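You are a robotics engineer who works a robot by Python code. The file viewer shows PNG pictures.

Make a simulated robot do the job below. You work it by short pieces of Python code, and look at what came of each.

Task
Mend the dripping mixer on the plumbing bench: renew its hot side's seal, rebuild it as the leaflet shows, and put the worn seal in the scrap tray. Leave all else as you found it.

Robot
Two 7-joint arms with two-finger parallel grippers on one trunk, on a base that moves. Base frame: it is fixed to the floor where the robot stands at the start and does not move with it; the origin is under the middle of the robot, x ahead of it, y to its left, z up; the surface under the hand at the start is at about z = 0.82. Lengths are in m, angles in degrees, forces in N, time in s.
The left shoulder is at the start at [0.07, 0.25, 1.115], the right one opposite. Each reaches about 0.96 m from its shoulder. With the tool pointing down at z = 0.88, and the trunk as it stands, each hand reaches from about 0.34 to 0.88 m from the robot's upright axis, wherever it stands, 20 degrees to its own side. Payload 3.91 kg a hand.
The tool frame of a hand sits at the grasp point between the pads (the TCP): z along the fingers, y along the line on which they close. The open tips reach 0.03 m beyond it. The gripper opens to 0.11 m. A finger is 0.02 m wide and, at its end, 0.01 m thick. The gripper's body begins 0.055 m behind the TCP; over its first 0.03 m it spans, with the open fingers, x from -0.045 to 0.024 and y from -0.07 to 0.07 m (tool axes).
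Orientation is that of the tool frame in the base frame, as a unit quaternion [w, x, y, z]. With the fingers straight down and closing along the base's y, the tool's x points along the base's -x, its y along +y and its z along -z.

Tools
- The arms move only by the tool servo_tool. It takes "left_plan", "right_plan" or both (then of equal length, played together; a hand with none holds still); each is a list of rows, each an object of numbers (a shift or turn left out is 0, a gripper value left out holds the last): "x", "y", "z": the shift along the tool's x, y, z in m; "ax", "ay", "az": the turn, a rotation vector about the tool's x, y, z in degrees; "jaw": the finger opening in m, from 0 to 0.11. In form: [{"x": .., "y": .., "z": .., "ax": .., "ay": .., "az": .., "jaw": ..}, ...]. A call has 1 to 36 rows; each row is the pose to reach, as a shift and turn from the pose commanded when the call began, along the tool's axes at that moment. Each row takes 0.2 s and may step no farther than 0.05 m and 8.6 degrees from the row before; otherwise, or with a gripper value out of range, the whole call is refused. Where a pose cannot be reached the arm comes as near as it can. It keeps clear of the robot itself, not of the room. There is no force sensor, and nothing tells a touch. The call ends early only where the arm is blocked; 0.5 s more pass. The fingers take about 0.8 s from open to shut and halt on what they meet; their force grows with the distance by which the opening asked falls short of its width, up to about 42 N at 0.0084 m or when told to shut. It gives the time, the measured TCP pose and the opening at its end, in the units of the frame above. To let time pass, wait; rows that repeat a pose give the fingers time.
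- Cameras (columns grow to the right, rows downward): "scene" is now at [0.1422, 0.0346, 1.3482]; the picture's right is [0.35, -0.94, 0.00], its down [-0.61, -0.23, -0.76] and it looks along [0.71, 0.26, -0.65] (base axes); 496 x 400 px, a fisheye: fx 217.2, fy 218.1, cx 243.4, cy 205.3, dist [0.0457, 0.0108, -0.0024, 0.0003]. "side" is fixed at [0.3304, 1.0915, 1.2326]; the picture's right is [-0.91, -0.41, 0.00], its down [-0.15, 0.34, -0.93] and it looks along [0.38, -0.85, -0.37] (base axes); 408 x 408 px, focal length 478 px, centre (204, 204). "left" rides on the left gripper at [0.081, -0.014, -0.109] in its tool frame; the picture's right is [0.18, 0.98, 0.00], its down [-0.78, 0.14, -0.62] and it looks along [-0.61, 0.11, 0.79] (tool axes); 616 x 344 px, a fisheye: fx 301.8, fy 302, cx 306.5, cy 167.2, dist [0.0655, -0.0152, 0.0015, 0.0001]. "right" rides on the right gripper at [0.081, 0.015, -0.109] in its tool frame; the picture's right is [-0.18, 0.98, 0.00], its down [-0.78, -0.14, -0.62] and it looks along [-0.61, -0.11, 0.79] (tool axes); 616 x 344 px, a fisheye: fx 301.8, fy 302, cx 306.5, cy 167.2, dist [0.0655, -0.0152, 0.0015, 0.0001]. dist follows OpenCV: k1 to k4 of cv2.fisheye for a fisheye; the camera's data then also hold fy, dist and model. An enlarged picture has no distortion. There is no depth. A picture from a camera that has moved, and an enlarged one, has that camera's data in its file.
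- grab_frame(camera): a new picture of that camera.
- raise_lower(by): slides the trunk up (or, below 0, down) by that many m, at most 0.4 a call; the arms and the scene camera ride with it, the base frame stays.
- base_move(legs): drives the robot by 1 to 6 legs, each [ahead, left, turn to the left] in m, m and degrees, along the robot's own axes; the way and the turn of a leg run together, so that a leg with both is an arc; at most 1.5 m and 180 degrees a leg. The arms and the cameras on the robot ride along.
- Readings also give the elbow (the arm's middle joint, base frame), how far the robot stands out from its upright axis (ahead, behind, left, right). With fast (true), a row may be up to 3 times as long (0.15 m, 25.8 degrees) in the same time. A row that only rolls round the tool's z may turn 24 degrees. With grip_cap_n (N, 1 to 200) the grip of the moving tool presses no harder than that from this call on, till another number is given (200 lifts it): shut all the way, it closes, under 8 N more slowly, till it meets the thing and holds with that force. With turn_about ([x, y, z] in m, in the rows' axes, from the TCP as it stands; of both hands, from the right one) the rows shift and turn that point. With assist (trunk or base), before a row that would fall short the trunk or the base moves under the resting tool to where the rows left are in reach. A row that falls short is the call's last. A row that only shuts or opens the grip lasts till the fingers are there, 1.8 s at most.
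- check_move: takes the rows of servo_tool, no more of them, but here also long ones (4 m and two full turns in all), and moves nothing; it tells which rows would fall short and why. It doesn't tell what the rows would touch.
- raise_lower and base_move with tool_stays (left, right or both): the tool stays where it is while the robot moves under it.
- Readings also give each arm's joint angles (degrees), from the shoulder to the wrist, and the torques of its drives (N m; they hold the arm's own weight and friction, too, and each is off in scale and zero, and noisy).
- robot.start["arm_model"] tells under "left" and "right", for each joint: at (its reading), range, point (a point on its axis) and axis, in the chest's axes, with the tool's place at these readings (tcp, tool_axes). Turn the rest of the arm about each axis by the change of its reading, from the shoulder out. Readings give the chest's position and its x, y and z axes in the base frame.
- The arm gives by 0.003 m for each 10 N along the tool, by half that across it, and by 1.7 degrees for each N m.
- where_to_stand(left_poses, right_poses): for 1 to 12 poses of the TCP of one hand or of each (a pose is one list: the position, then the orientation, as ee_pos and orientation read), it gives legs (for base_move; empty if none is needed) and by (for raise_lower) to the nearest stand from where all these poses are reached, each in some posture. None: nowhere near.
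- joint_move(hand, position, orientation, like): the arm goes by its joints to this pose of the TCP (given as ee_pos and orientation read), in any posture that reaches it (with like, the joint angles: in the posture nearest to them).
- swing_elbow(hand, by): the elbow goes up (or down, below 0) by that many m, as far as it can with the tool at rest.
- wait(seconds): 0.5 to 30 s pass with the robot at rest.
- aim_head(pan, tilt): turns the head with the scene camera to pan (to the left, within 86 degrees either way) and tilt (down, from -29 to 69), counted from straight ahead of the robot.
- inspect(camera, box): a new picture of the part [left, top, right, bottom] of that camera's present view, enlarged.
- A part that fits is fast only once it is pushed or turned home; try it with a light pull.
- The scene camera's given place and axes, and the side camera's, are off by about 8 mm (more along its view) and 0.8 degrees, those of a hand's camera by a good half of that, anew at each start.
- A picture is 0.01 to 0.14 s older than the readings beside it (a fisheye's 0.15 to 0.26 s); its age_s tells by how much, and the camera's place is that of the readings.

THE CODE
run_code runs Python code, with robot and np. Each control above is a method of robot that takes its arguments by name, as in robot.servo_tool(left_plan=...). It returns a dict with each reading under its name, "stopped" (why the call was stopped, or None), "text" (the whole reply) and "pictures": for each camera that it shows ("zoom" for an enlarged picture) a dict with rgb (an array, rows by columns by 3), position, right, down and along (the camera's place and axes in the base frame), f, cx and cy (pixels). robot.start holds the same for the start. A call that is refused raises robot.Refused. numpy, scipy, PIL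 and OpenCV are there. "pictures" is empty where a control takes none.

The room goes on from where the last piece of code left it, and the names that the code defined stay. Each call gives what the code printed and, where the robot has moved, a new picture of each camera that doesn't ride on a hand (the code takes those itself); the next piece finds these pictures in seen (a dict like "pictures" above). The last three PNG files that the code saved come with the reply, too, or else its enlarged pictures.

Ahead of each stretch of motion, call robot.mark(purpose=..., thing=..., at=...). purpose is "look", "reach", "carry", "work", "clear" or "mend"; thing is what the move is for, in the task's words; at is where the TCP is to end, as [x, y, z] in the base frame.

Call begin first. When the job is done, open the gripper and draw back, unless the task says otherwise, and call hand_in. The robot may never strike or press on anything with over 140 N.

Request:
begin()

```text
The code runs in /workdir/runs/start0.
clock: 0.0
left_ee_pos: [0.5108, 0.5021, 1.1111]
left_orientation: [0.0, 0.0, 1.0, 0.0]
left_grip_width: 0.1099
left_joint angles: [100.0, 73.8, -73.5, 97.8, 96.7, -115.3, 26.0]
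left_joint torques: [15.08, -2.94, 8.93, -0.61, 0.25, -0.04, -0.05]
left_elbow: [0.1989, 0.6282, 1.1441]
right_ee_pos: [0.5437, 0.0311, 1.0807]
right_orientation: [-0.001, 0.0, 1.0, -0.001]
right_grip_width: 0.11
right_joint angles: [92.8, 11.2, -69.8, 91.1, -86.8, 110.6, -99.1]
right_joint torques: [25.23, -0.21, 9.29, -0.51, 0.21, -0.37, 0.07]
right_elbow: [0.4671, -0.3111, 1.1422]
trunk travel left (down, up): [-0.55, 0.39]
robot x, y, heading: [0.003, 0.0009, 0.2]
stands out: [0.589, 0.29, 0.703, 0.381]
chest position: [0.0041, 0.0021, 1.1149]
chest axes: [[1.0, 0.0, -0.0038], [0.0, 1.0, -0.0018], [0.0038, 0.0018, 1.0]]
head pan, tilt: [20.2, 40.3]
at 0 s; pictures: scene, side
```

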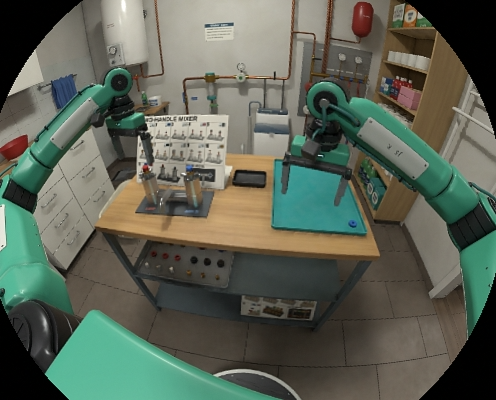

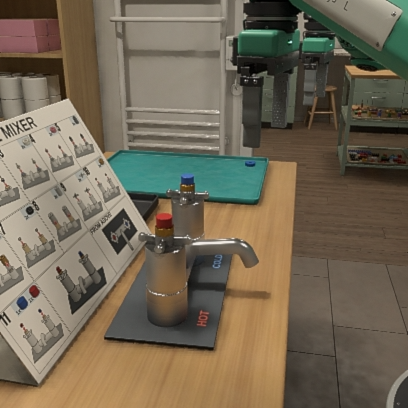

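```python
from PIL import Image
print(robot.start.keys())
print(robot.start['arm_model'])
def save(p,name,scale=1):
    im=Image.fromarray(p['rgb'])
    if scale!=1: im=im.resize((int(im.width*scale),int(im.height*scale)),Image.LANCZOS)
    im.save(name)
r=robot.inspect(camera='scene',box=[130,105,240,195]); z1=r['pictures']['zoom']; print({k:v for k,v in z1.items() if k!='rgb'}, z1['rgb'].shape)
save(z1,'a.png')
L=robot.grab_frame(camera='left')['pictures']['left']; save(L,'l.png',2)
R=robot.grab_frame(camera='right')['pictures']['right']; save(R,'r.png',2)
print({k:v for k,v in L.items() if k!='rgb'})
```

```text
dict_keys(['stopped', 'text', 'clock', 'left_ee_pos', 'left_orientation', 'left_grip_width', 'left_joint angles', 'left_joint torques', 'left_elbow', 'right_ee_pos', 'right_orientation', 'right_grip_width', 'right_joint angles', 'right_joint torques', 'right_elbow', 'trunk travel left (down, up)', 'robot x, y, heading', 'stands out', 'chest position', 'chest axes', 'head pan, tilt', 'pictures', 'arm_model'])
{'left': {'at': [100.04, 73.77, -73.5, 97.83, 96.74, -115.32, 25.98], 'range': [[-66.0, 170.0], [-23.0, 147.0], [-147.0, 147.0], [2.0, 144.0], [-164.0, 164.0], [-115.0, 115.0], [-172.0, 172.0]], 'point': [[0.0658, 0.1724, 0.0009], [0.0658, 0.248, 0.001], [0.0988, 0.3632, 0.0072], [0.1929, 0.6266, 0.0305], [0.2966, 0.5979, 0.0838], [0.5004, 0.498, 0.1925], [0.5007, 0.4982, 0.1375]], 'axis': [[0.0, -1.0, -0.0018], [-0.178, -0.0018, 0.984], [-0.275, -0.9601, -0.0515], [0.4391, -0.0778, -0.8951], [-0.8099, 0.397, -0.4318], [-0.4378, -0.8991, -0.0055], [-0.0066, -0.003, 1.0]], 'slides': [False, False, False, False, False, False, False], 'tcp': [0.5016, 0.4986, 0.0025], 'tool_axes': [[-1.0, -0.0002, -0.0066], [-0.0002, 1.0, 0.003], [0.0066, 0.003, -1.0]]}, 'right':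 {'at': [92.79, 11.25, -69.78, 91.11, -86.82, 110.62, -99.09], 'range': [[-66.0, 170.0], [-23.0, 147.0], [-147.0, 147.0], [2.0, 144.0], [-164.0, 164.0], [-115.0, 115.0], [-172.0, 172.0]], 'point': [[0.0658, -0.1764, 0.0003], [0.0658, -0.252, 0.0001], [0.1833, -0.2755, 0.0062], [0.4609, -0.3117, 0.0277], [0.4978, -0.2059, 0.0709], [0.5344, 0.0264, 0.1603], [0.5348, 0.0265, 0.1053]], 'axis': [[0.0, -1.0, -0.0018], [0.0524, 0.0018, -0.9986], [0.9794, -0.1952, 0.051], [-0.1165, -0.3407, 0.9329], [0.1457, 0.9233, 0.3554], [-0.9874, 0.1581, -0.006], [0.0065, 0.0025, -1.0]], 'slides': [False, False, False, False, False, False, False], 'tcp': [0.5357, 0.0268, -0.0297], 'tool_axes': [[-1.0, 0.0001, -0.0065], [0.0001, 1.0, 0.0025], [0.0065, 0.0025, -1.0]]}}
{'position': array([0.1422, 0.0346, 1.3482]), 'right': array([ 3.459e-01, -9.383e-01,  4.000e-04]), 'down': array([-0.6095, -0.2251, -0.7602]), 'along': array([ 0.7133,  0.2627, -0.6497]), 'f': 839.4, 'cx': 509.1, 'cy': 492.0, 'age_s': 0.222} (496, 496, 3)
{'position': array([0.4289, 0.489 , 1.2206]), 'right': array([-0.1785,  0.984 , -0.0013]), 'down': array([0.7766, 0.1417, 0.614 ]), 'along': array([ 0.6043,  0.1086, -0.7894]), 'f': 301.8, 'cx': 306.5, 'cy': 167.2, 'fy': 302.0, 'dist': array([ 0.0655, -0.0152,  0.0015,  0.0001]), 'model': 'fisheye', 'age_s': 0.254}
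at 0 s; pictures: a.png, l.png, r.png
```

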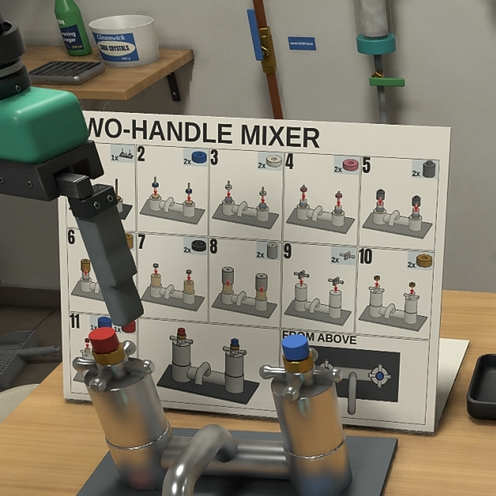

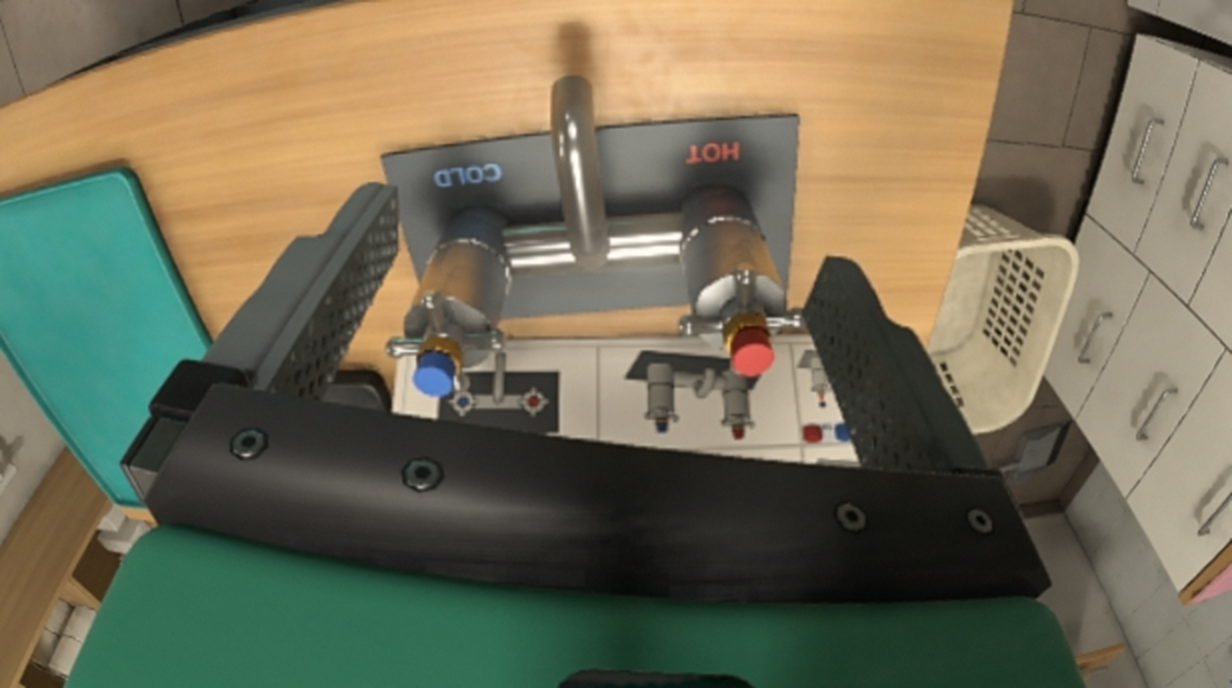

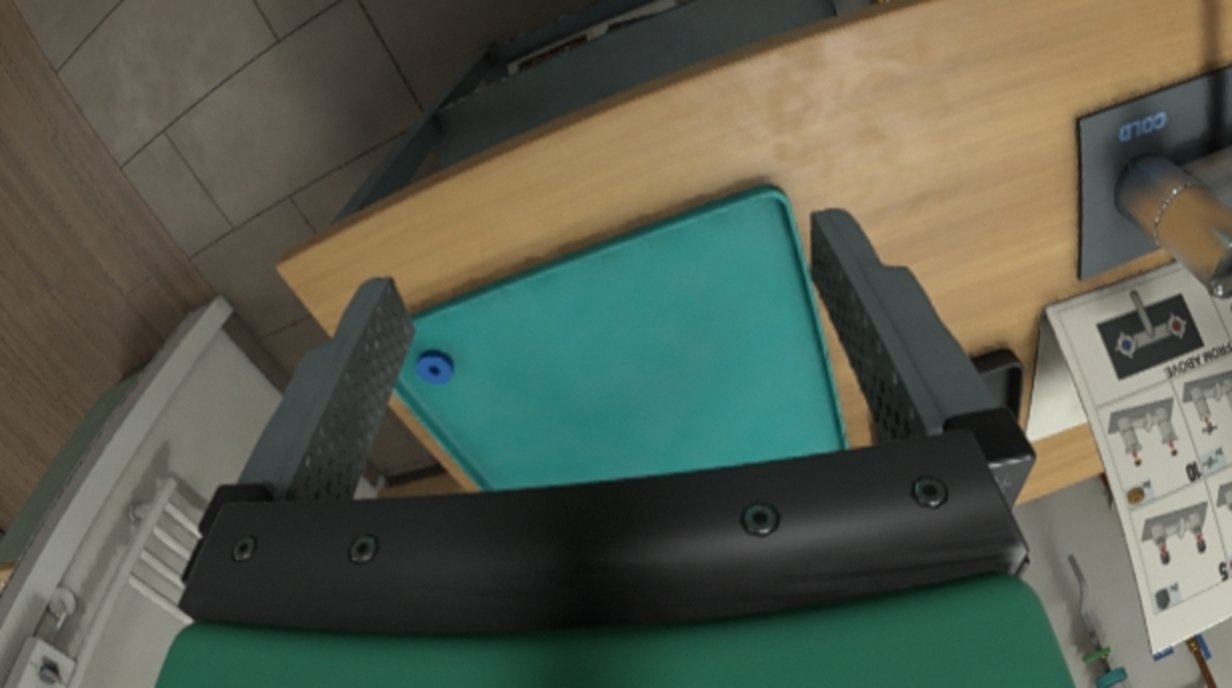

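```python
def zoom(cam,box,name=None,scale=2):
    z=robot.inspect(camera=cam,box=box)['pictures']['zoom']
    if name: save(z,name,scale)
    return z
z=zoom('scene',[140,115,190,165],'a.png')
z=zoom('scene',[180,115,230,165],'b.png')
z=zoom('side',[0,100,150,250],'c.png',2.5)
```

```text
at 0 s; pictures: a.png, b.png, c.png
```

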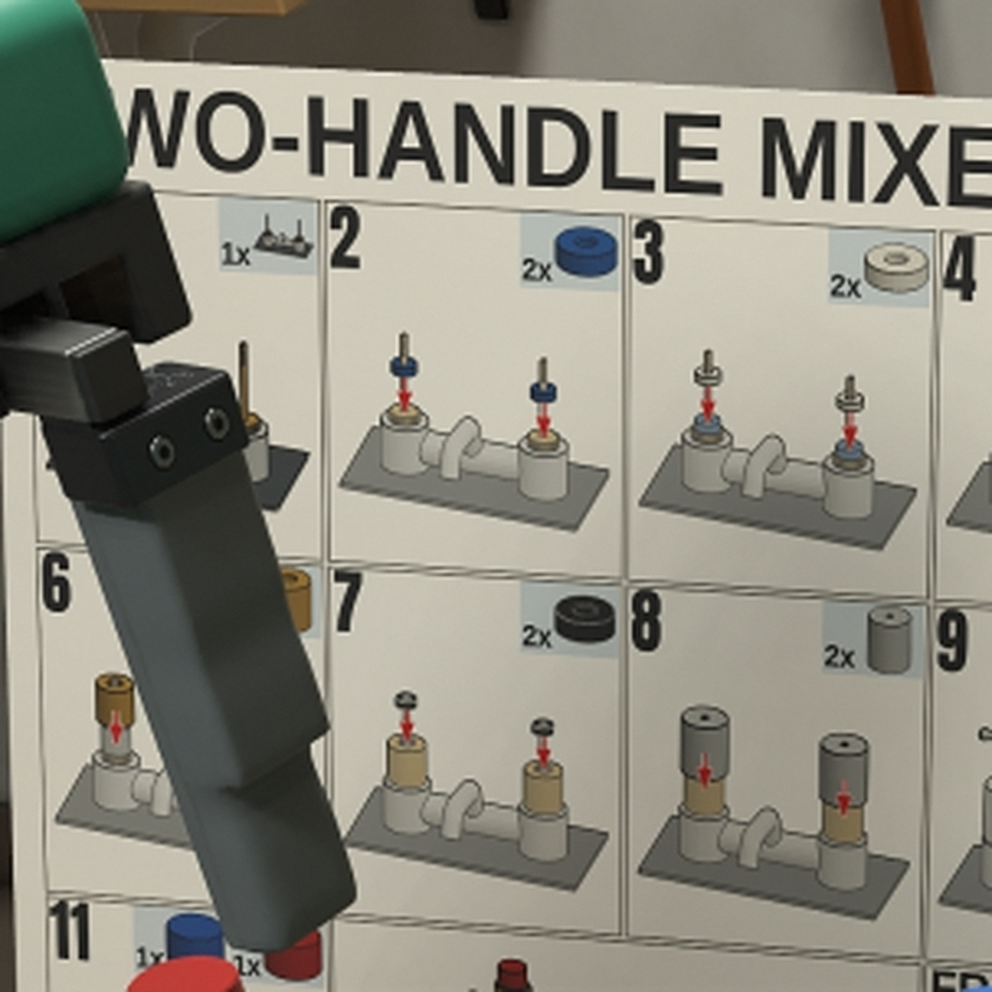

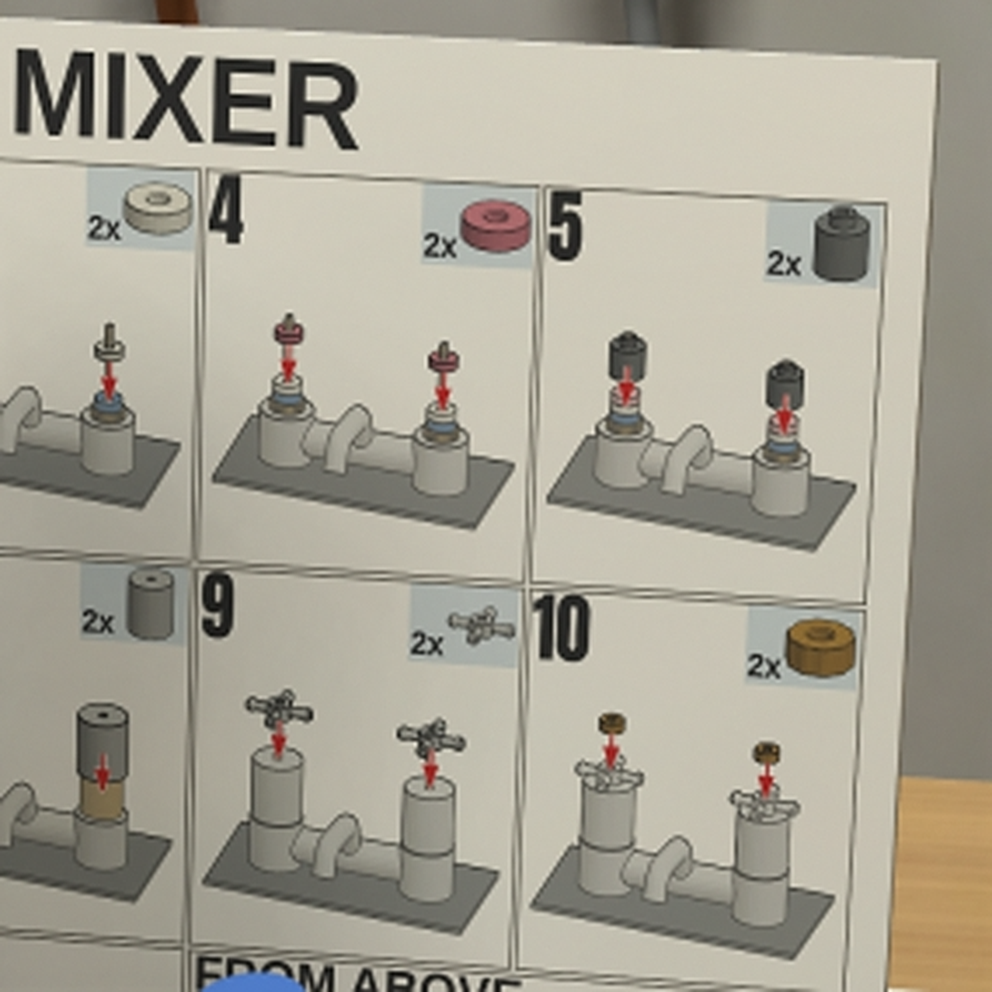

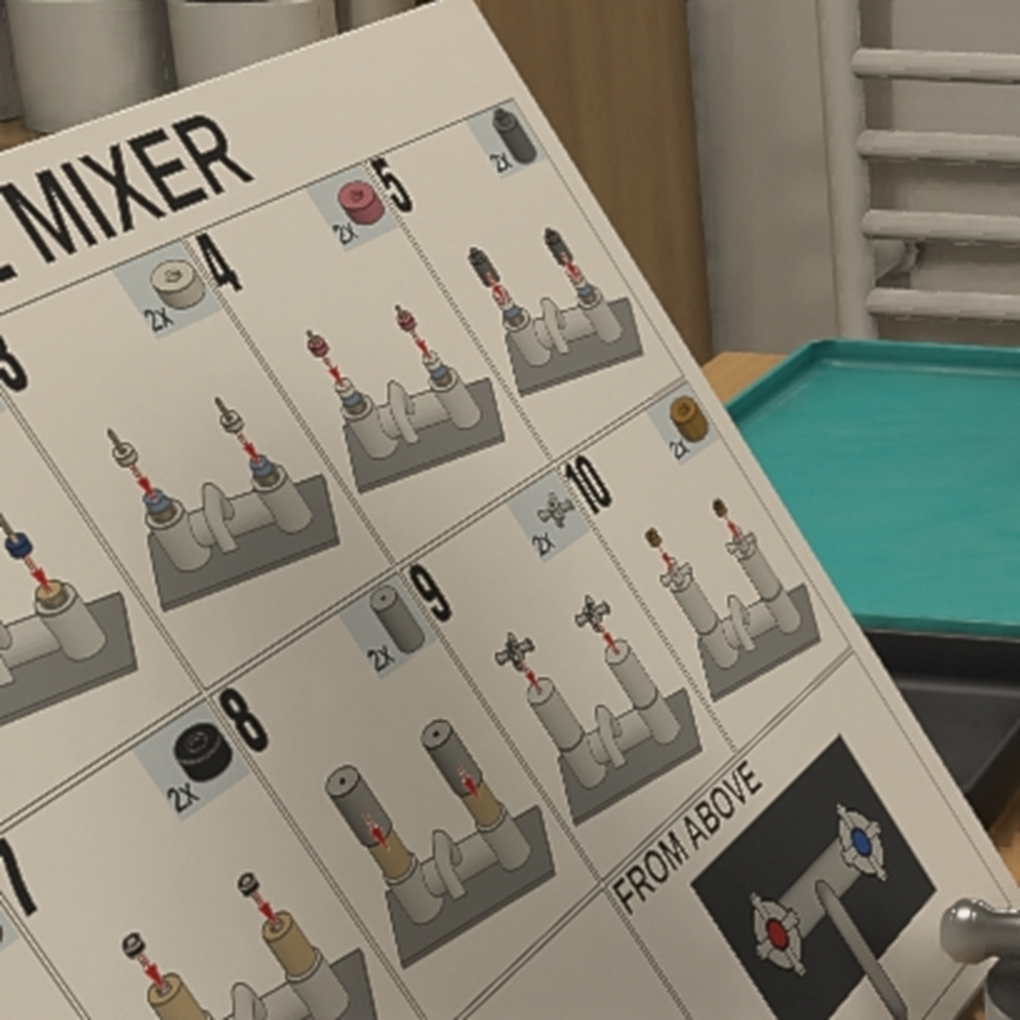

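```python
z=zoom('side',[0,200,150,385],'a.png',2.5)
z=zoom('side',[125,170,275,350],'b.png',2.5)
z=zoom('scene',[130,150,220,225],'c.png',2)
```

```text
at 0 s; pictures: a.png, b.png, c.png
```

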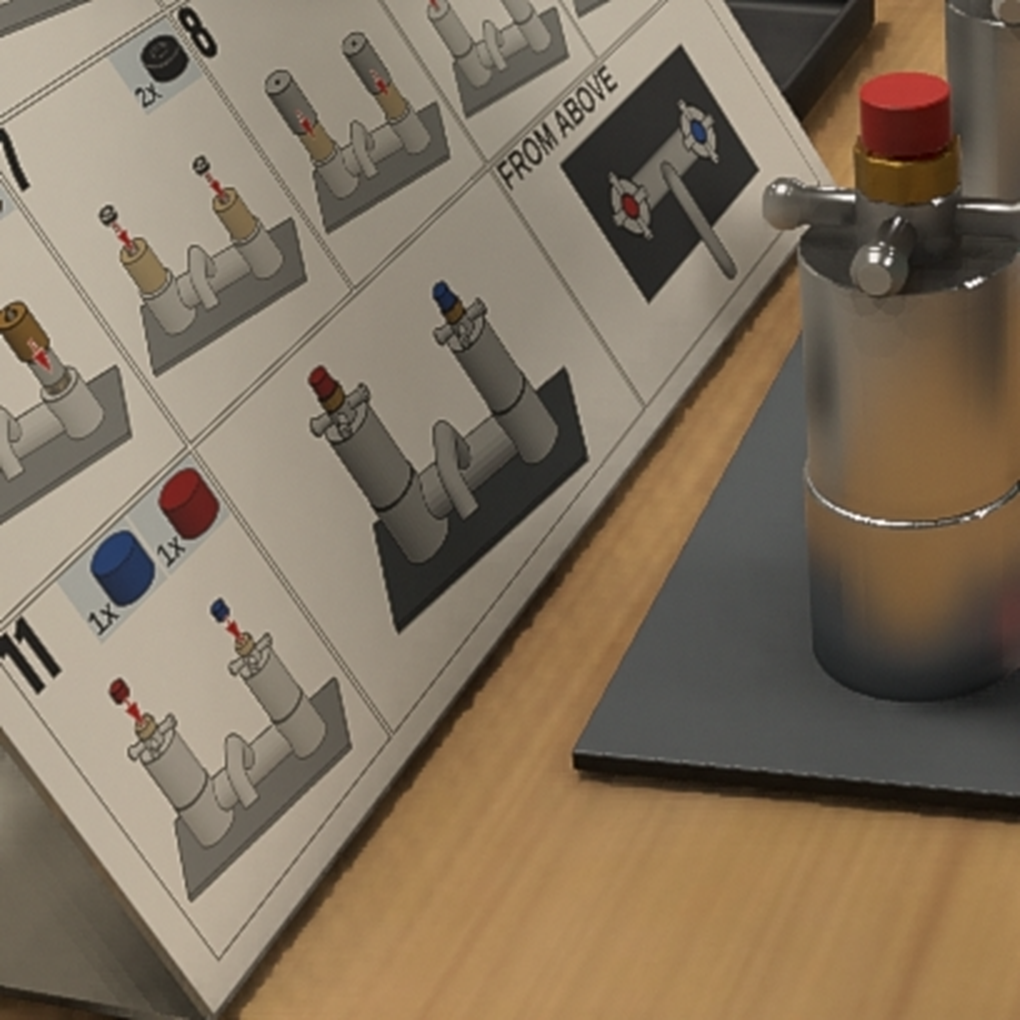

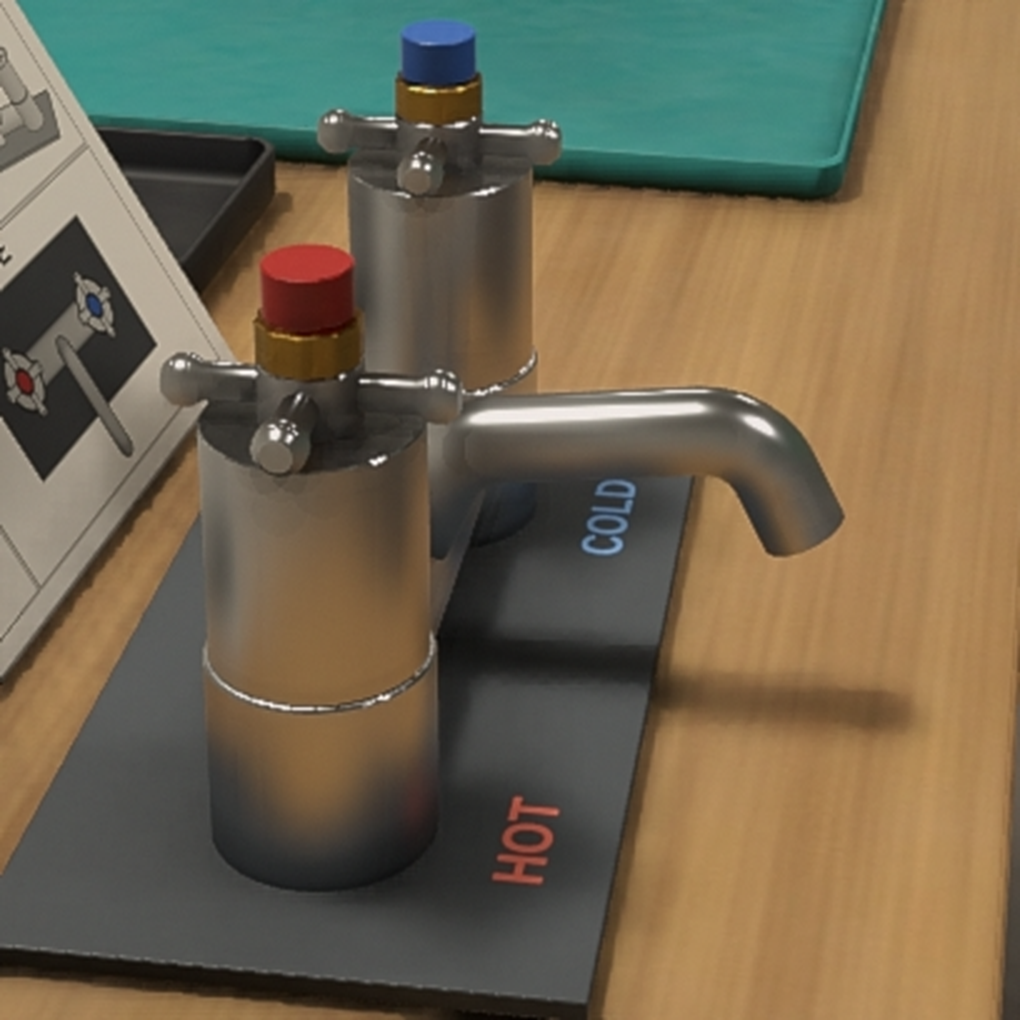

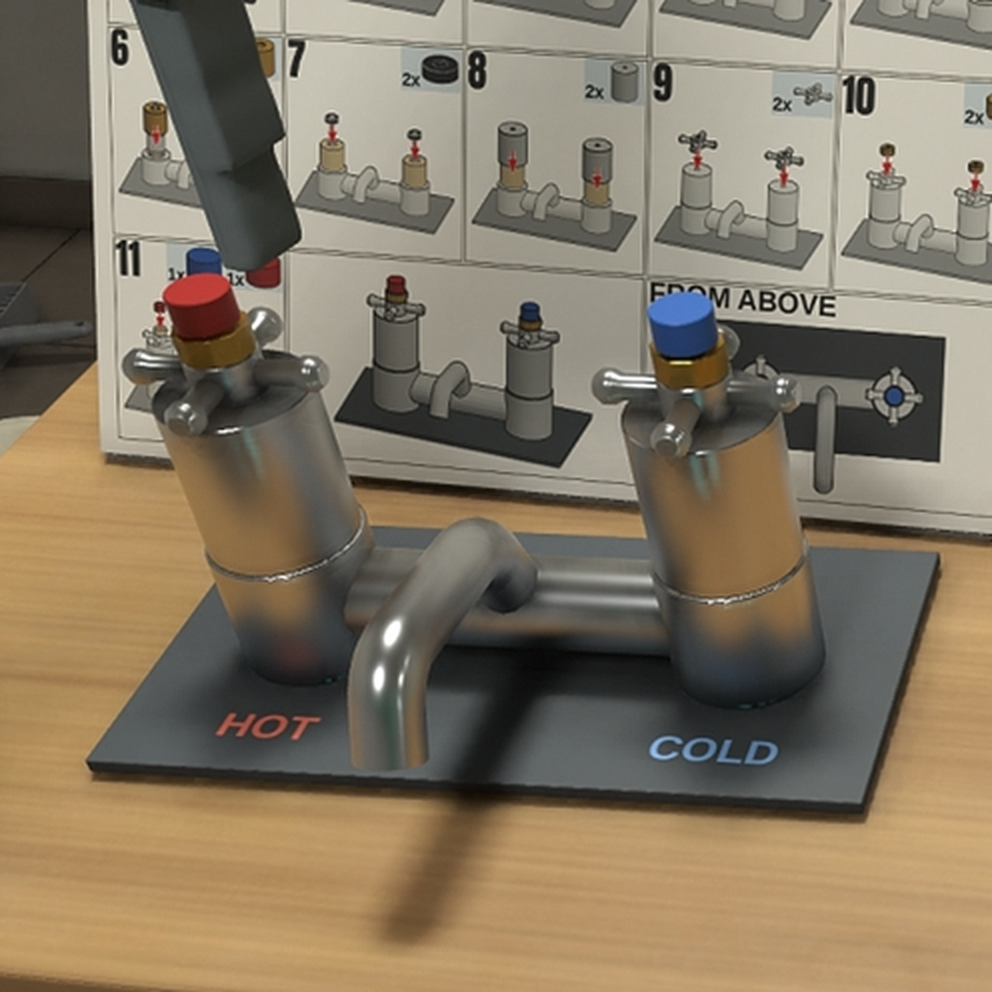

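```python
z=zoom('scene',[220,140,385,270],'a.png',2)
z=zoom('scene',[125,230,325,330],'b.png',2.5)
z=zoom('right',[190,160,250,210],'c.png',1.5)
print({k:v for k,v in z.items() if k!='rgb'}, z['rgb'].shape)
print(robot.start['pictures'].keys())
for k,p in robot.start['pictures'].items(): print(k,{k:v for k,v in p.items() if k!='rgb'})
print(robot.start['text'])
```

```text
{'position': array([0.4637, 0.0464, 1.1902]), 'right': array([ 0.1782,  0.984 , -0.0015]), 'down': array([ 0.7752, -0.1395,  0.616 ]), 'along': array([ 0.606 , -0.1108, -0.7877]), 'f': 2297.9, 'cx': 990.0, 'cy': 166.1, 'age_s': 0.236} (616, 616, 3)
dict_keys(['scene', 'right', 'left', 'side'])
scene {'position': array([0.1422, 0.0346, 1.3482]), 'right': array([ 3.459e-01, -9.383e-01,  4.000e-04]), 'down': array([-0.6095, -0.2251, -0.7602]), 'along': array([ 0.7133,  0.2627, -0.6497]), 'f': 217.2, 'cx': 243.4, 'cy': 205.3, 'fy': 218.1, 'dist': array([ 0.0457,  0.0108, -0.0024,  0.0003]), 'model': 'fisheye', 'age_s': 0.222}
right {'position': array([0.4637, 0.0464, 1.1902]), 'right': array([ 0.1782,  0.984 , -0.0015]), 'down': array([ 0.7752, -0.1395,  0.616 ]), 'along': array([ 0.606 , -0.1108, -0.7877]), 'f': 301.8, 'cx': 306.5, 'cy': 167.2, 'fy': 302.0, 'dist': array([ 0.0655, -0.0152,  0.0015,  0.0001]), 'model': 'fisheye', 'age_s': 0.236}
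left {'position': array([0.4289, 0.489 , 1.2206]), 'right': array([-0.1785,  0.984 , -0.0013]), 'down': array([0.7766, 0.1417, 0.614 ]), 'along': array([ 0.6043,  0.1086, -0.7894]), 'f': 301.8, 'cx': 306.5, 'cy': 167.2, 'fy': 302.0, 'dist': array([ 0.0655, -0.0152,  0.0015,  0.0001]), 'model': 'fisheye', 'age_s': 0.254}
side {'position': array([0.3304, 1.0915, 1.2326]), 'right': array([-0.9137, -0.4063,  0.    ]), 'down': array([-0.1514,  0.3404, -0.928 ]), 'along': array([ 0.3771, -0.8479, -0.3725]), 'f': 477.5, 'cx': 204.0, 'cy': 204.0, 'age_s': 0.058}
clock: 0.0
left_ee_pos: [0.5108, 0.5021, 1.1111]
left_orientation: [0.0, 0.0, 1.0, 0.0]
left_grip_width: 0.1099
left_joint angles: [100.0, 73.8, -73.5, 97.8, 96.7, -115.3, 26.0]
left_joint torques: [15.08, -2.94, 8.93, -0.61, 0.25, -0.04, -0.05]
left_elbow: [0.1989, 0.6282, 1.1441]
right_ee_pos: [0.5437, 0.0311, 1.0807]
right_orientation: [-0.001, 0.0, 1.0, -0.001]
right_grip_width: 0.11
right_joint angles: [92.8, 11.2, -69.8, 91.1, -86.8, 110.6, -99.1]
right_joint torques: [25.23, -0.21, 9.29, -0.51, 0.21, -0.37, 0.07]
right_elbow: [0.4671, -0.3111, 1.1422]
trunk travel left (down, up): [-0.55, 0.39]
robot x, y, heading: [0.003, 0.0009, 0.2]
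stands out: [0.589, 0.29, 0.703, 0.381]
chest position: [0.0041, 0.0021, 1.1149]
chest axes: [[1.0, 0.0, -0.0038], [0.0, 1.0, -0.0018], [0.0038, 0.0018, 1.0]]
head pan, tilt: [20.2, 40.3]
at 0 s; pictures: a.png, b.png, c.png
```

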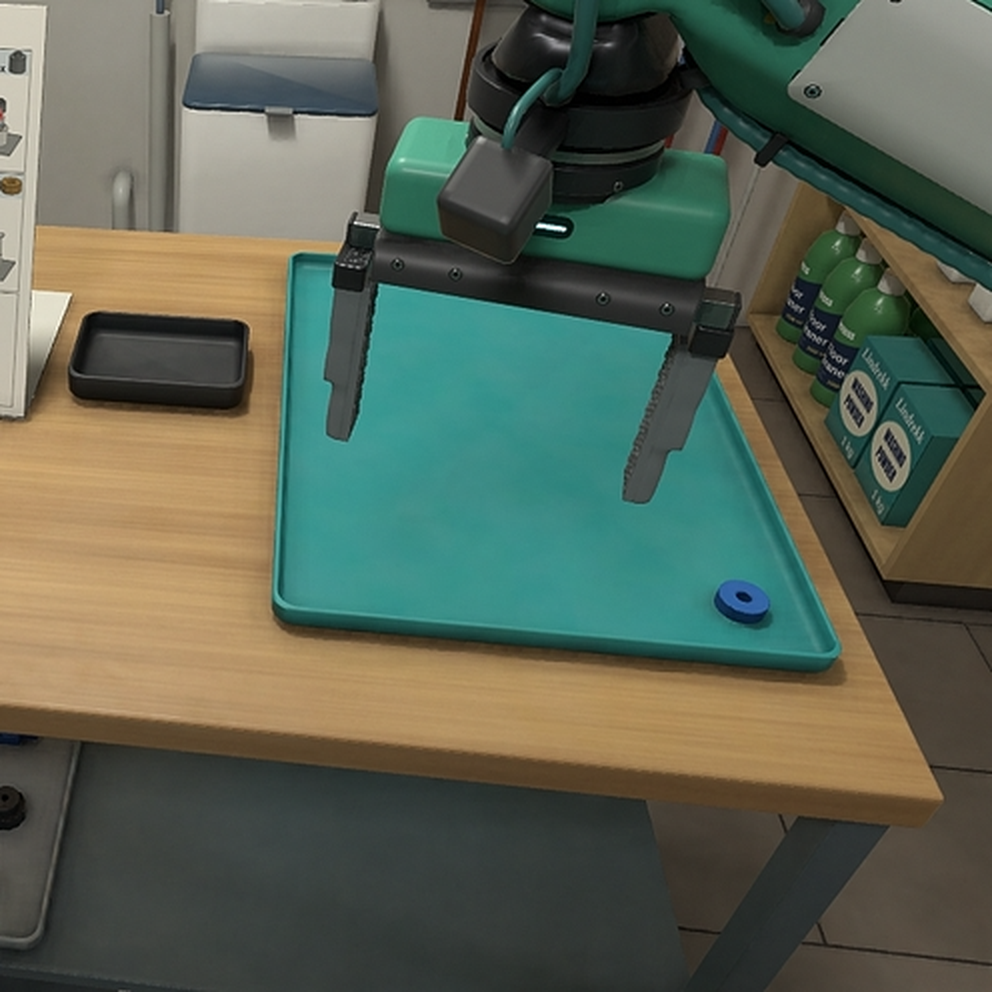

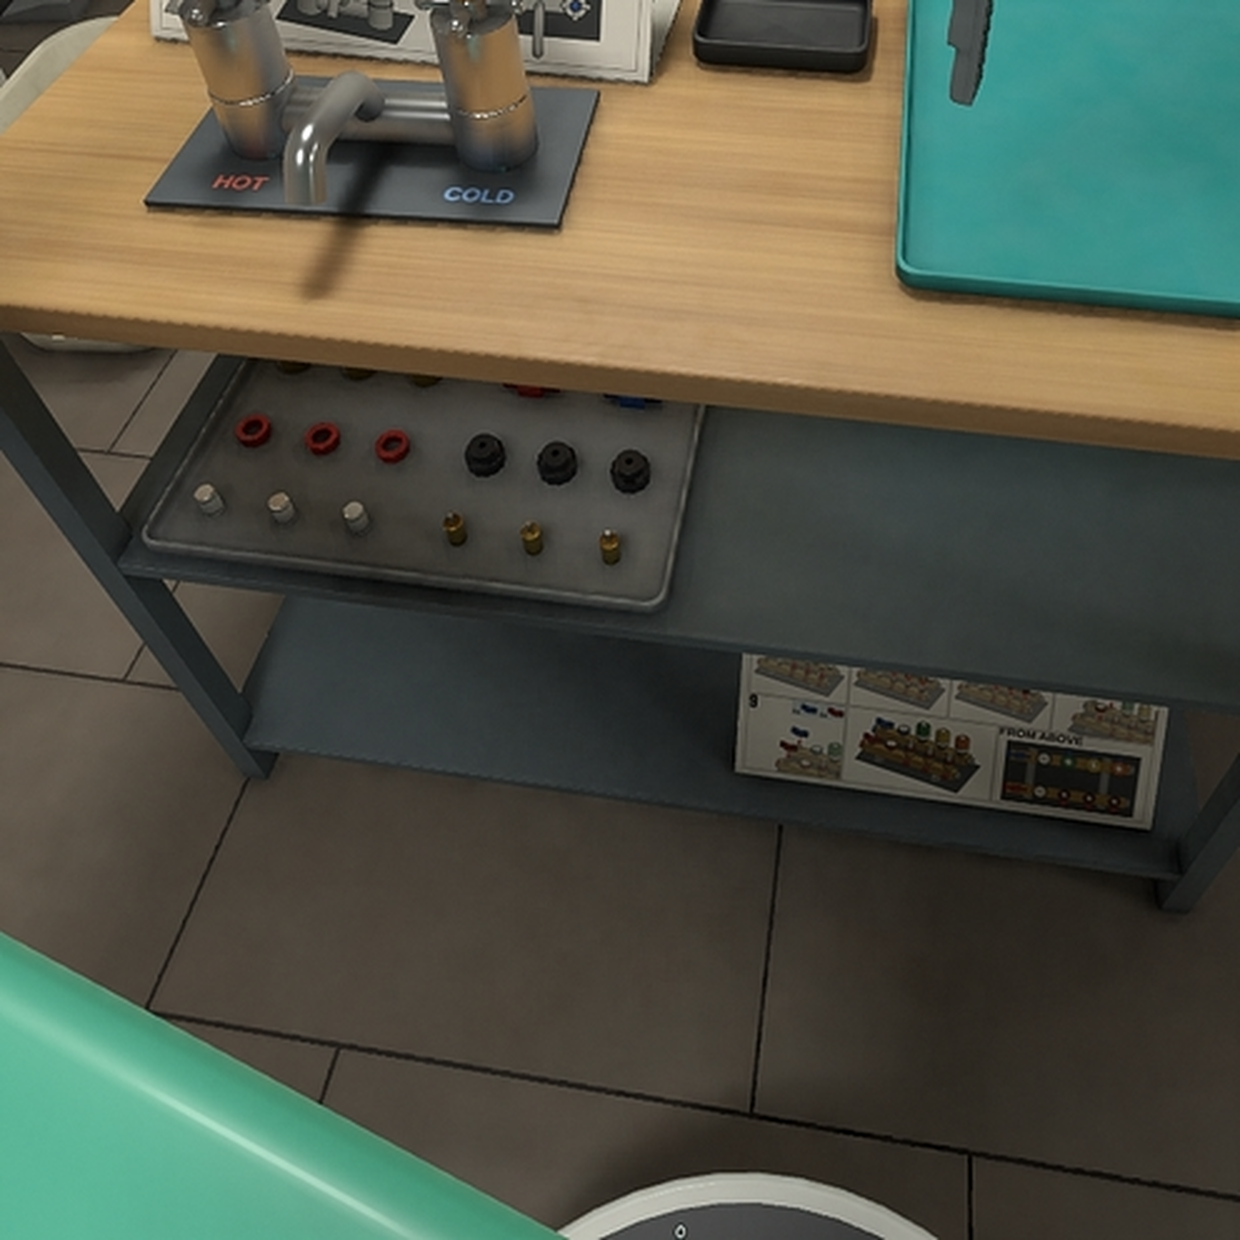

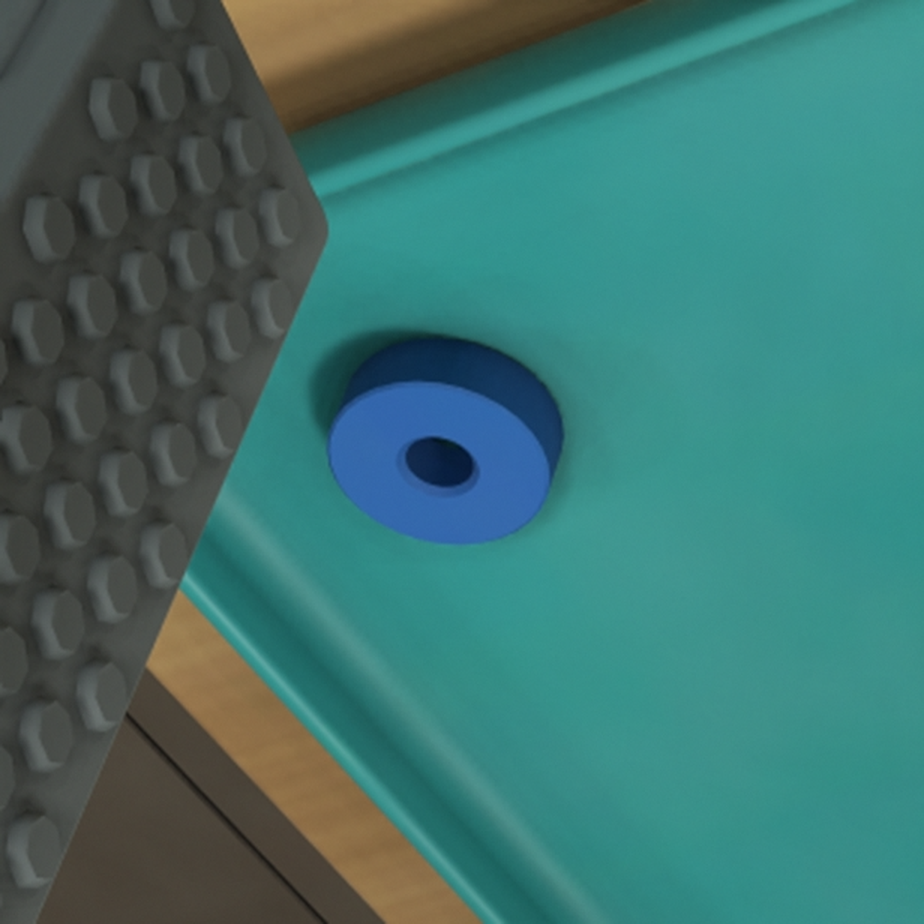

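```python
import cv2, pickle
from scipy.spatial.transform import Rotation as Rot
from scipy.optimize import least_squares
from PIL import ImageDraw
np.set_printoptions(precision=4,suppress=True,linewidth=160)
def axes(p): return np.array([p['right'],p['down'],p['along']]).T
def ray_cam(p,u,v):
    fy=p.get('fy',p['f'])
    x=(u-p['cx'])/p['f']; y=(v-p['cy'])/fy
    if p.get('model')=='fisheye':
        td=np.hypot(x,y); k=p['dist']; t=td
        for _ in range(20):
            t=td/(1+k[0]*t**2+k[1]*t**4+k[2]*t**6+k[3]*t**8)
        d=np.array([x/td*np.sin(t),y/td*np.sin(t),np.cos(t)])
    else:
        d=np.array([x,y,1.]); d/=np.linalg.norm(d)
    return d
def ray(p,u,v):
    d=axes(p)@ray_cam(p,u,v); return np.array(p['position']),d/np.linalg.norm(d)
def proj(p,P):
    P=np.atleast_2d(P); c=(P-p['position'])@axes(p)
    fy=p.get('fy',p['f'])
    if p.get('model')=='fisheye':
        r=np.hypot(c[:,0],c[:,1]); t=np.arctan2(r,c[:,2]); k=p['dist']
        td=t*(1+k[0]*t**2+k[1]*t**4+k[2]*t**6+k[3]*t**8)
        x=c[:,0]/r*td; y=c[:,1]/r*td
    else: x=c[:,0]/c[:,2]; y=c[:,1]/c[:,2]
    return np.stack([p['cx']+p['f']*x,p['cy']+fy*y],1)
def onz(p,u,v,z):
    o,d=ray(p,u,v); return o+d*(z-o[2])/d[2]
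def tri(obs):
    A=np.zeros((3,3)); b=np.zeros(3); rs=[ray(*o) for o in obs]
    for o,d in rs:
        M=np.eye(3)-np.outer(d,d); A+=M; b+=M@o
    P=np.linalg.solve(A,b)
    return P,[round(float(np.linalg.norm(np.cross(P-o,d))),4) for o,d in rs]
Z={}
Z['side_mix']=zoom('side',[95,170,275,355],'a.png',2.5)
Z['left_mix']=zoom('left',[180,30,420,210],'b.png',2)
Z['scene_mix']=zoom('scene',[130,150,220,225],'c.png',2)
for k in Z: print(k,Z[k]['rgb'].shape,Z[k]['f'])
```

```text
side_mix (408, 408, 3) 1053.1
left_mix (616, 616, 3) 696.3
scene_mix (496, 496, 3) 1055.1
at 0 s; pictures: a.png, b.png, c.png
```

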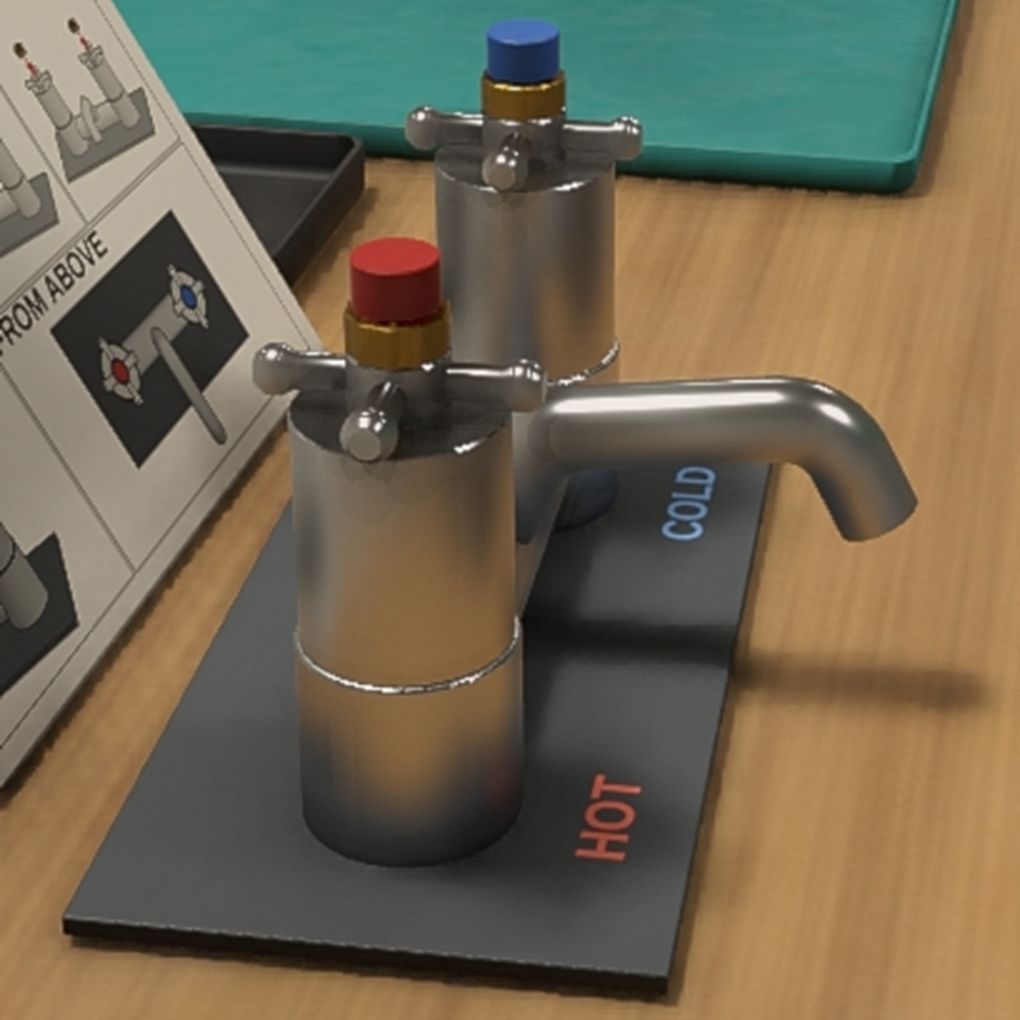

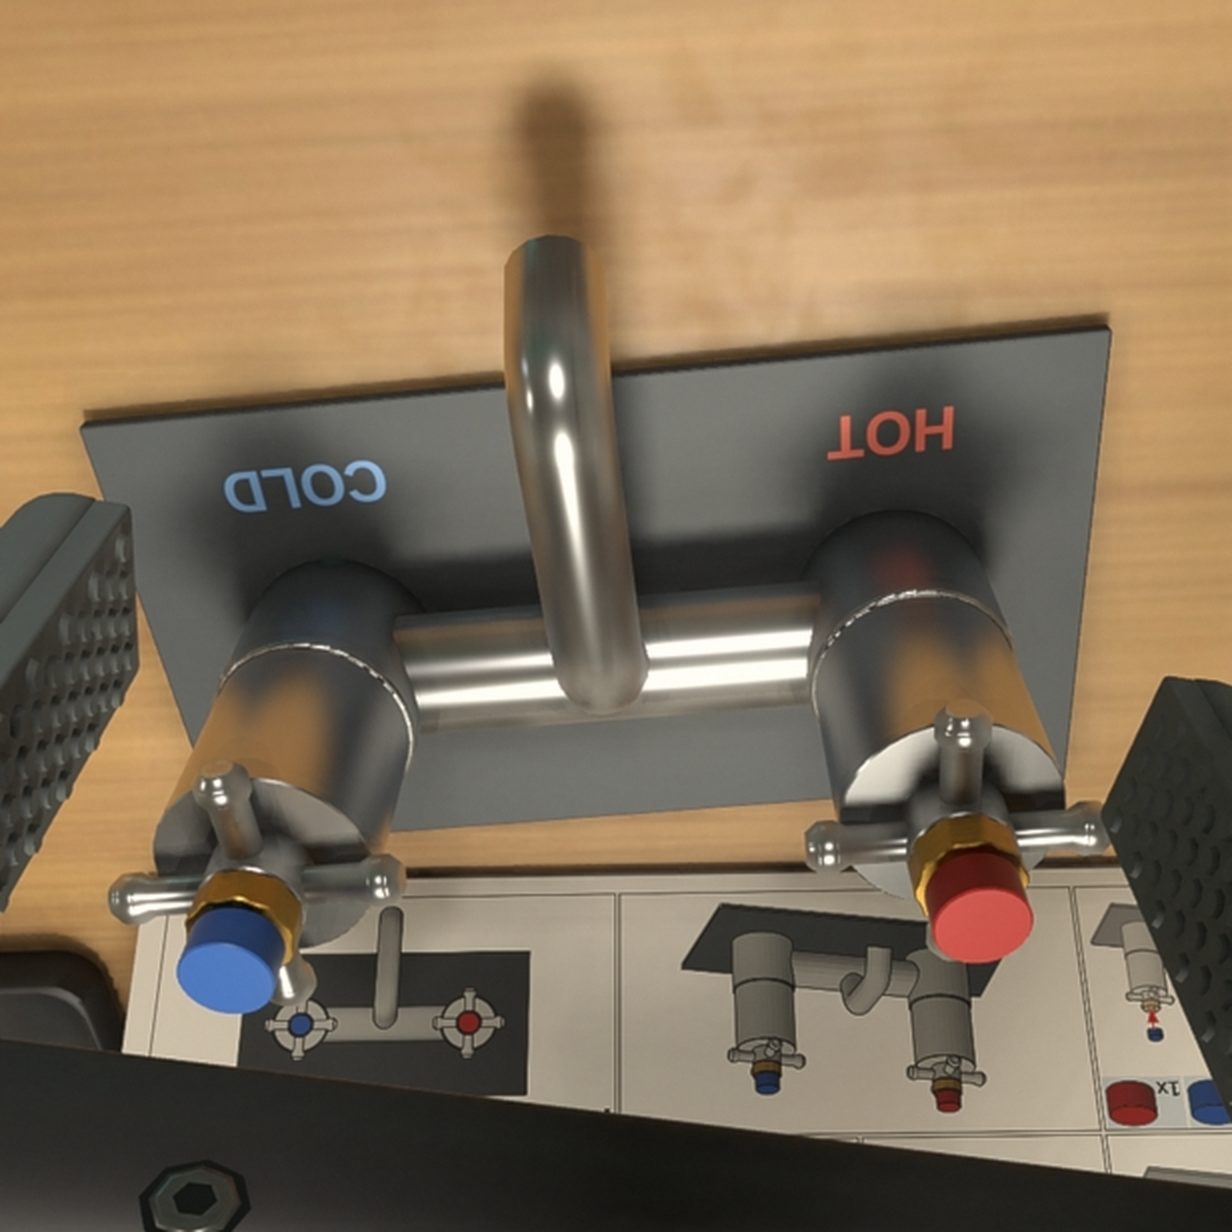

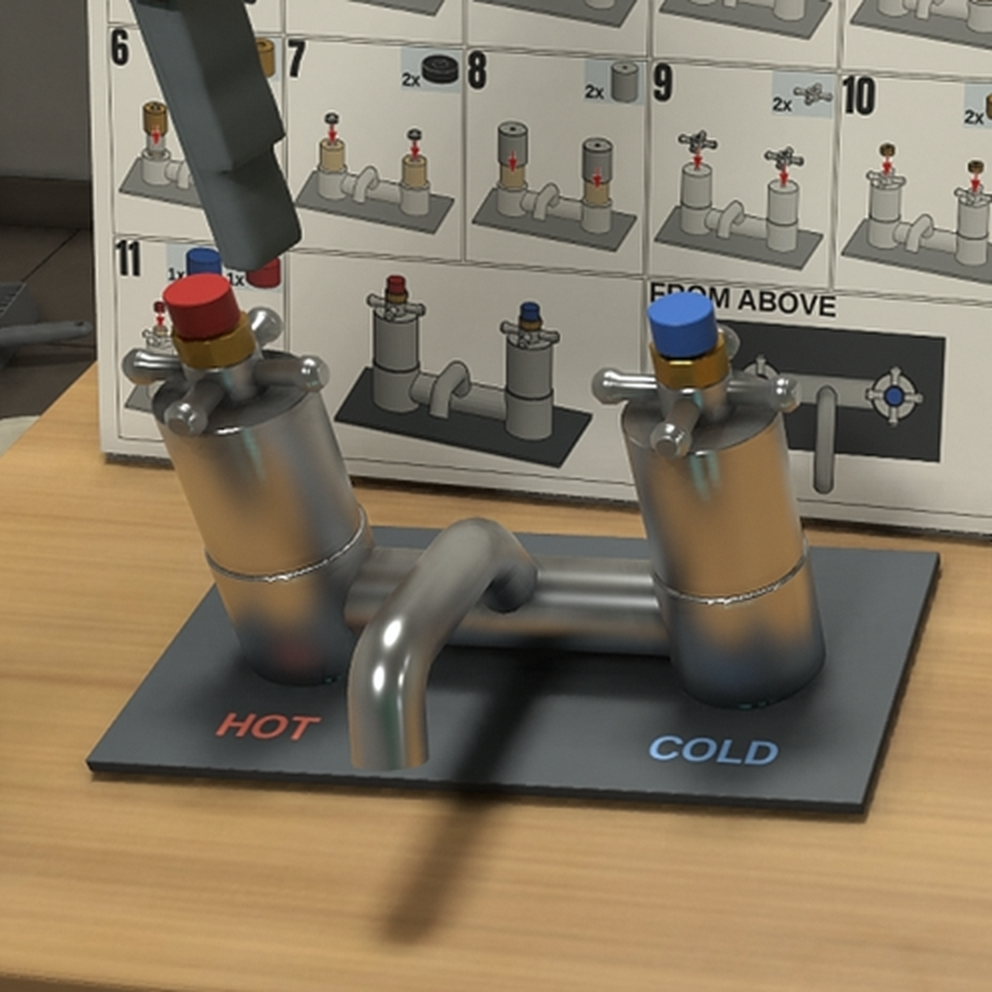

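```python
S,Lz,C=Z['side_mix'],Z['left_mix'],Z['scene_mix']
feat={
'red':[(S,395.5/2.5,256/2.5),(Lz,982/2,920/2),(C,197/2,291/2)],
'blue':[(S,523/2.5,32/2.5),(Lz,228/2,974/2),(C,681/2,309/2)],
'pl_nl':[(S,668/2.5,977/2.5),(Lz,1111/2,330/2),(C,86/2,762/2)],
'pl_nr':[(Lz,80/2,427/2),(C,864/2,804/2)],
}
for k,o in feat.items():
    print(k,tri(o)); 
    if len(o)==3: print('   SL',tri(o[:2]),'LC',tri(o[1:]),'SC',tri([o[0],o[2]]))
sc=robot.start['pictures']['scene']
Z['scene_mat']=M=zoom('scene',[220,140,385,270])
for n,(u,v) in dict(mat_nl=(272,606),mat_nr=(842,657),mat_fl=(289,254),seal=(743,597),tray_nl=(68,378),tray_nr=(246,387),tray_fl=(84,313),tray_fr=(250,318),tab_nr=(943,798),tab_n=(0,706),leaf_r=(25,416)).items():
    print(n,onz(M,u/2,v/2,0.82),onz(M,u/2,v/2,0.835))
zr=robot.inspect(camera='right',box=[190,160,250,210])['pictures']['zoom']; Z['r_seal']=zr
print('seal',tri([(M,743/2,597/2),(zr,439/1.5,462/1.5)]))
print('leaflet', onz(C,105/2,462/2,0.82), onz(C,990/2,535/2,0.82))
```

```text
red (array([0.614 , 0.5889, 0.9838]), [0.0029, 0.0075, 0.0075])
   SL (array([0.6083, 0.5942, 0.988 ]), [0.0005, 0.0005]) LC (array([0.6292, 0.6019, 0.9692]), [0.005, 0.005]) SC (array([0.6161, 0.5813, 0.9826]), [0.0016, 0.0016])
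blue (array([0.6611, 0.4248, 0.9829]), [0.004, 0.0062, 0.0053])
   SL (array([0.6536, 0.4325, 0.9879]), [0.0008, 0.0008]) LC (array([0.6714, 0.428 , 0.975 ]), [0.003, 0.003]) SC (array([0.6607, 0.4188, 0.9838]), [0.0018, 0.0018])
pl_nl (array([0.5265, 0.6257, 0.829 ]), [0.0025, 0.0082, 0.0085])
   SL (array([0.5217, 0.6311, 0.8352]), [0.0, 0.0]) LC (array([0.5318, 0.6327, 0.8192]), [0.0076, 0.0076]) SC (array([0.5291, 0.6189, 0.8265]), [0.0029, 0.0029])
pl_nr (array([0.6107, 0.3474, 0.8202]), [0.0051, 0.0051])
mat_nl [0.6537 0.122  0.82  ] [0.6392 0.1195 0.835 ]
mat_nr [ 0.7332 -0.2191  0.82  ] [ 0.7164 -0.2119  0.835 ]
mat_fl [1.1146 0.2253 0.82  ] [1.087  0.2199 0.835 ]
seal [ 0.768 -0.164  0.82 ] [ 0.7502 -0.1584  0.835 ]
tray_nl [0.8475 0.3446 0.82  ] [0.8274 0.3358 0.835 ]
tray_nr [0.8856 0.2041 0.82  ] [0.8645 0.1993 0.835 ]
tray_fl [0.9462 0.37   0.82  ] [0.9233 0.3605 0.835 ]
tray_fr [0.9892 0.2294 0.82  ] [0.9651 0.2239 0.835 ]
tab_nr [ 0.6395 -0.2603  0.82  ] [ 0.6254 -0.2519  0.835 ]
tab_n [0.5185 0.2521 0.82  ] [0.5078 0.2459 0.835 ]
leaf_r [0.7873 0.3562 0.82  ] [0.769  0.3471 0.835 ]
seal (array([ 0.7564, -0.1588,  0.8273]), [0.0026, 0.0026])
leaflet [0.6961 0.7622 0.82  ] [0.7819 0.3736 0.82  ]
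at 0 s; pictures: 017_zoom.png, 018_zoom.png
```

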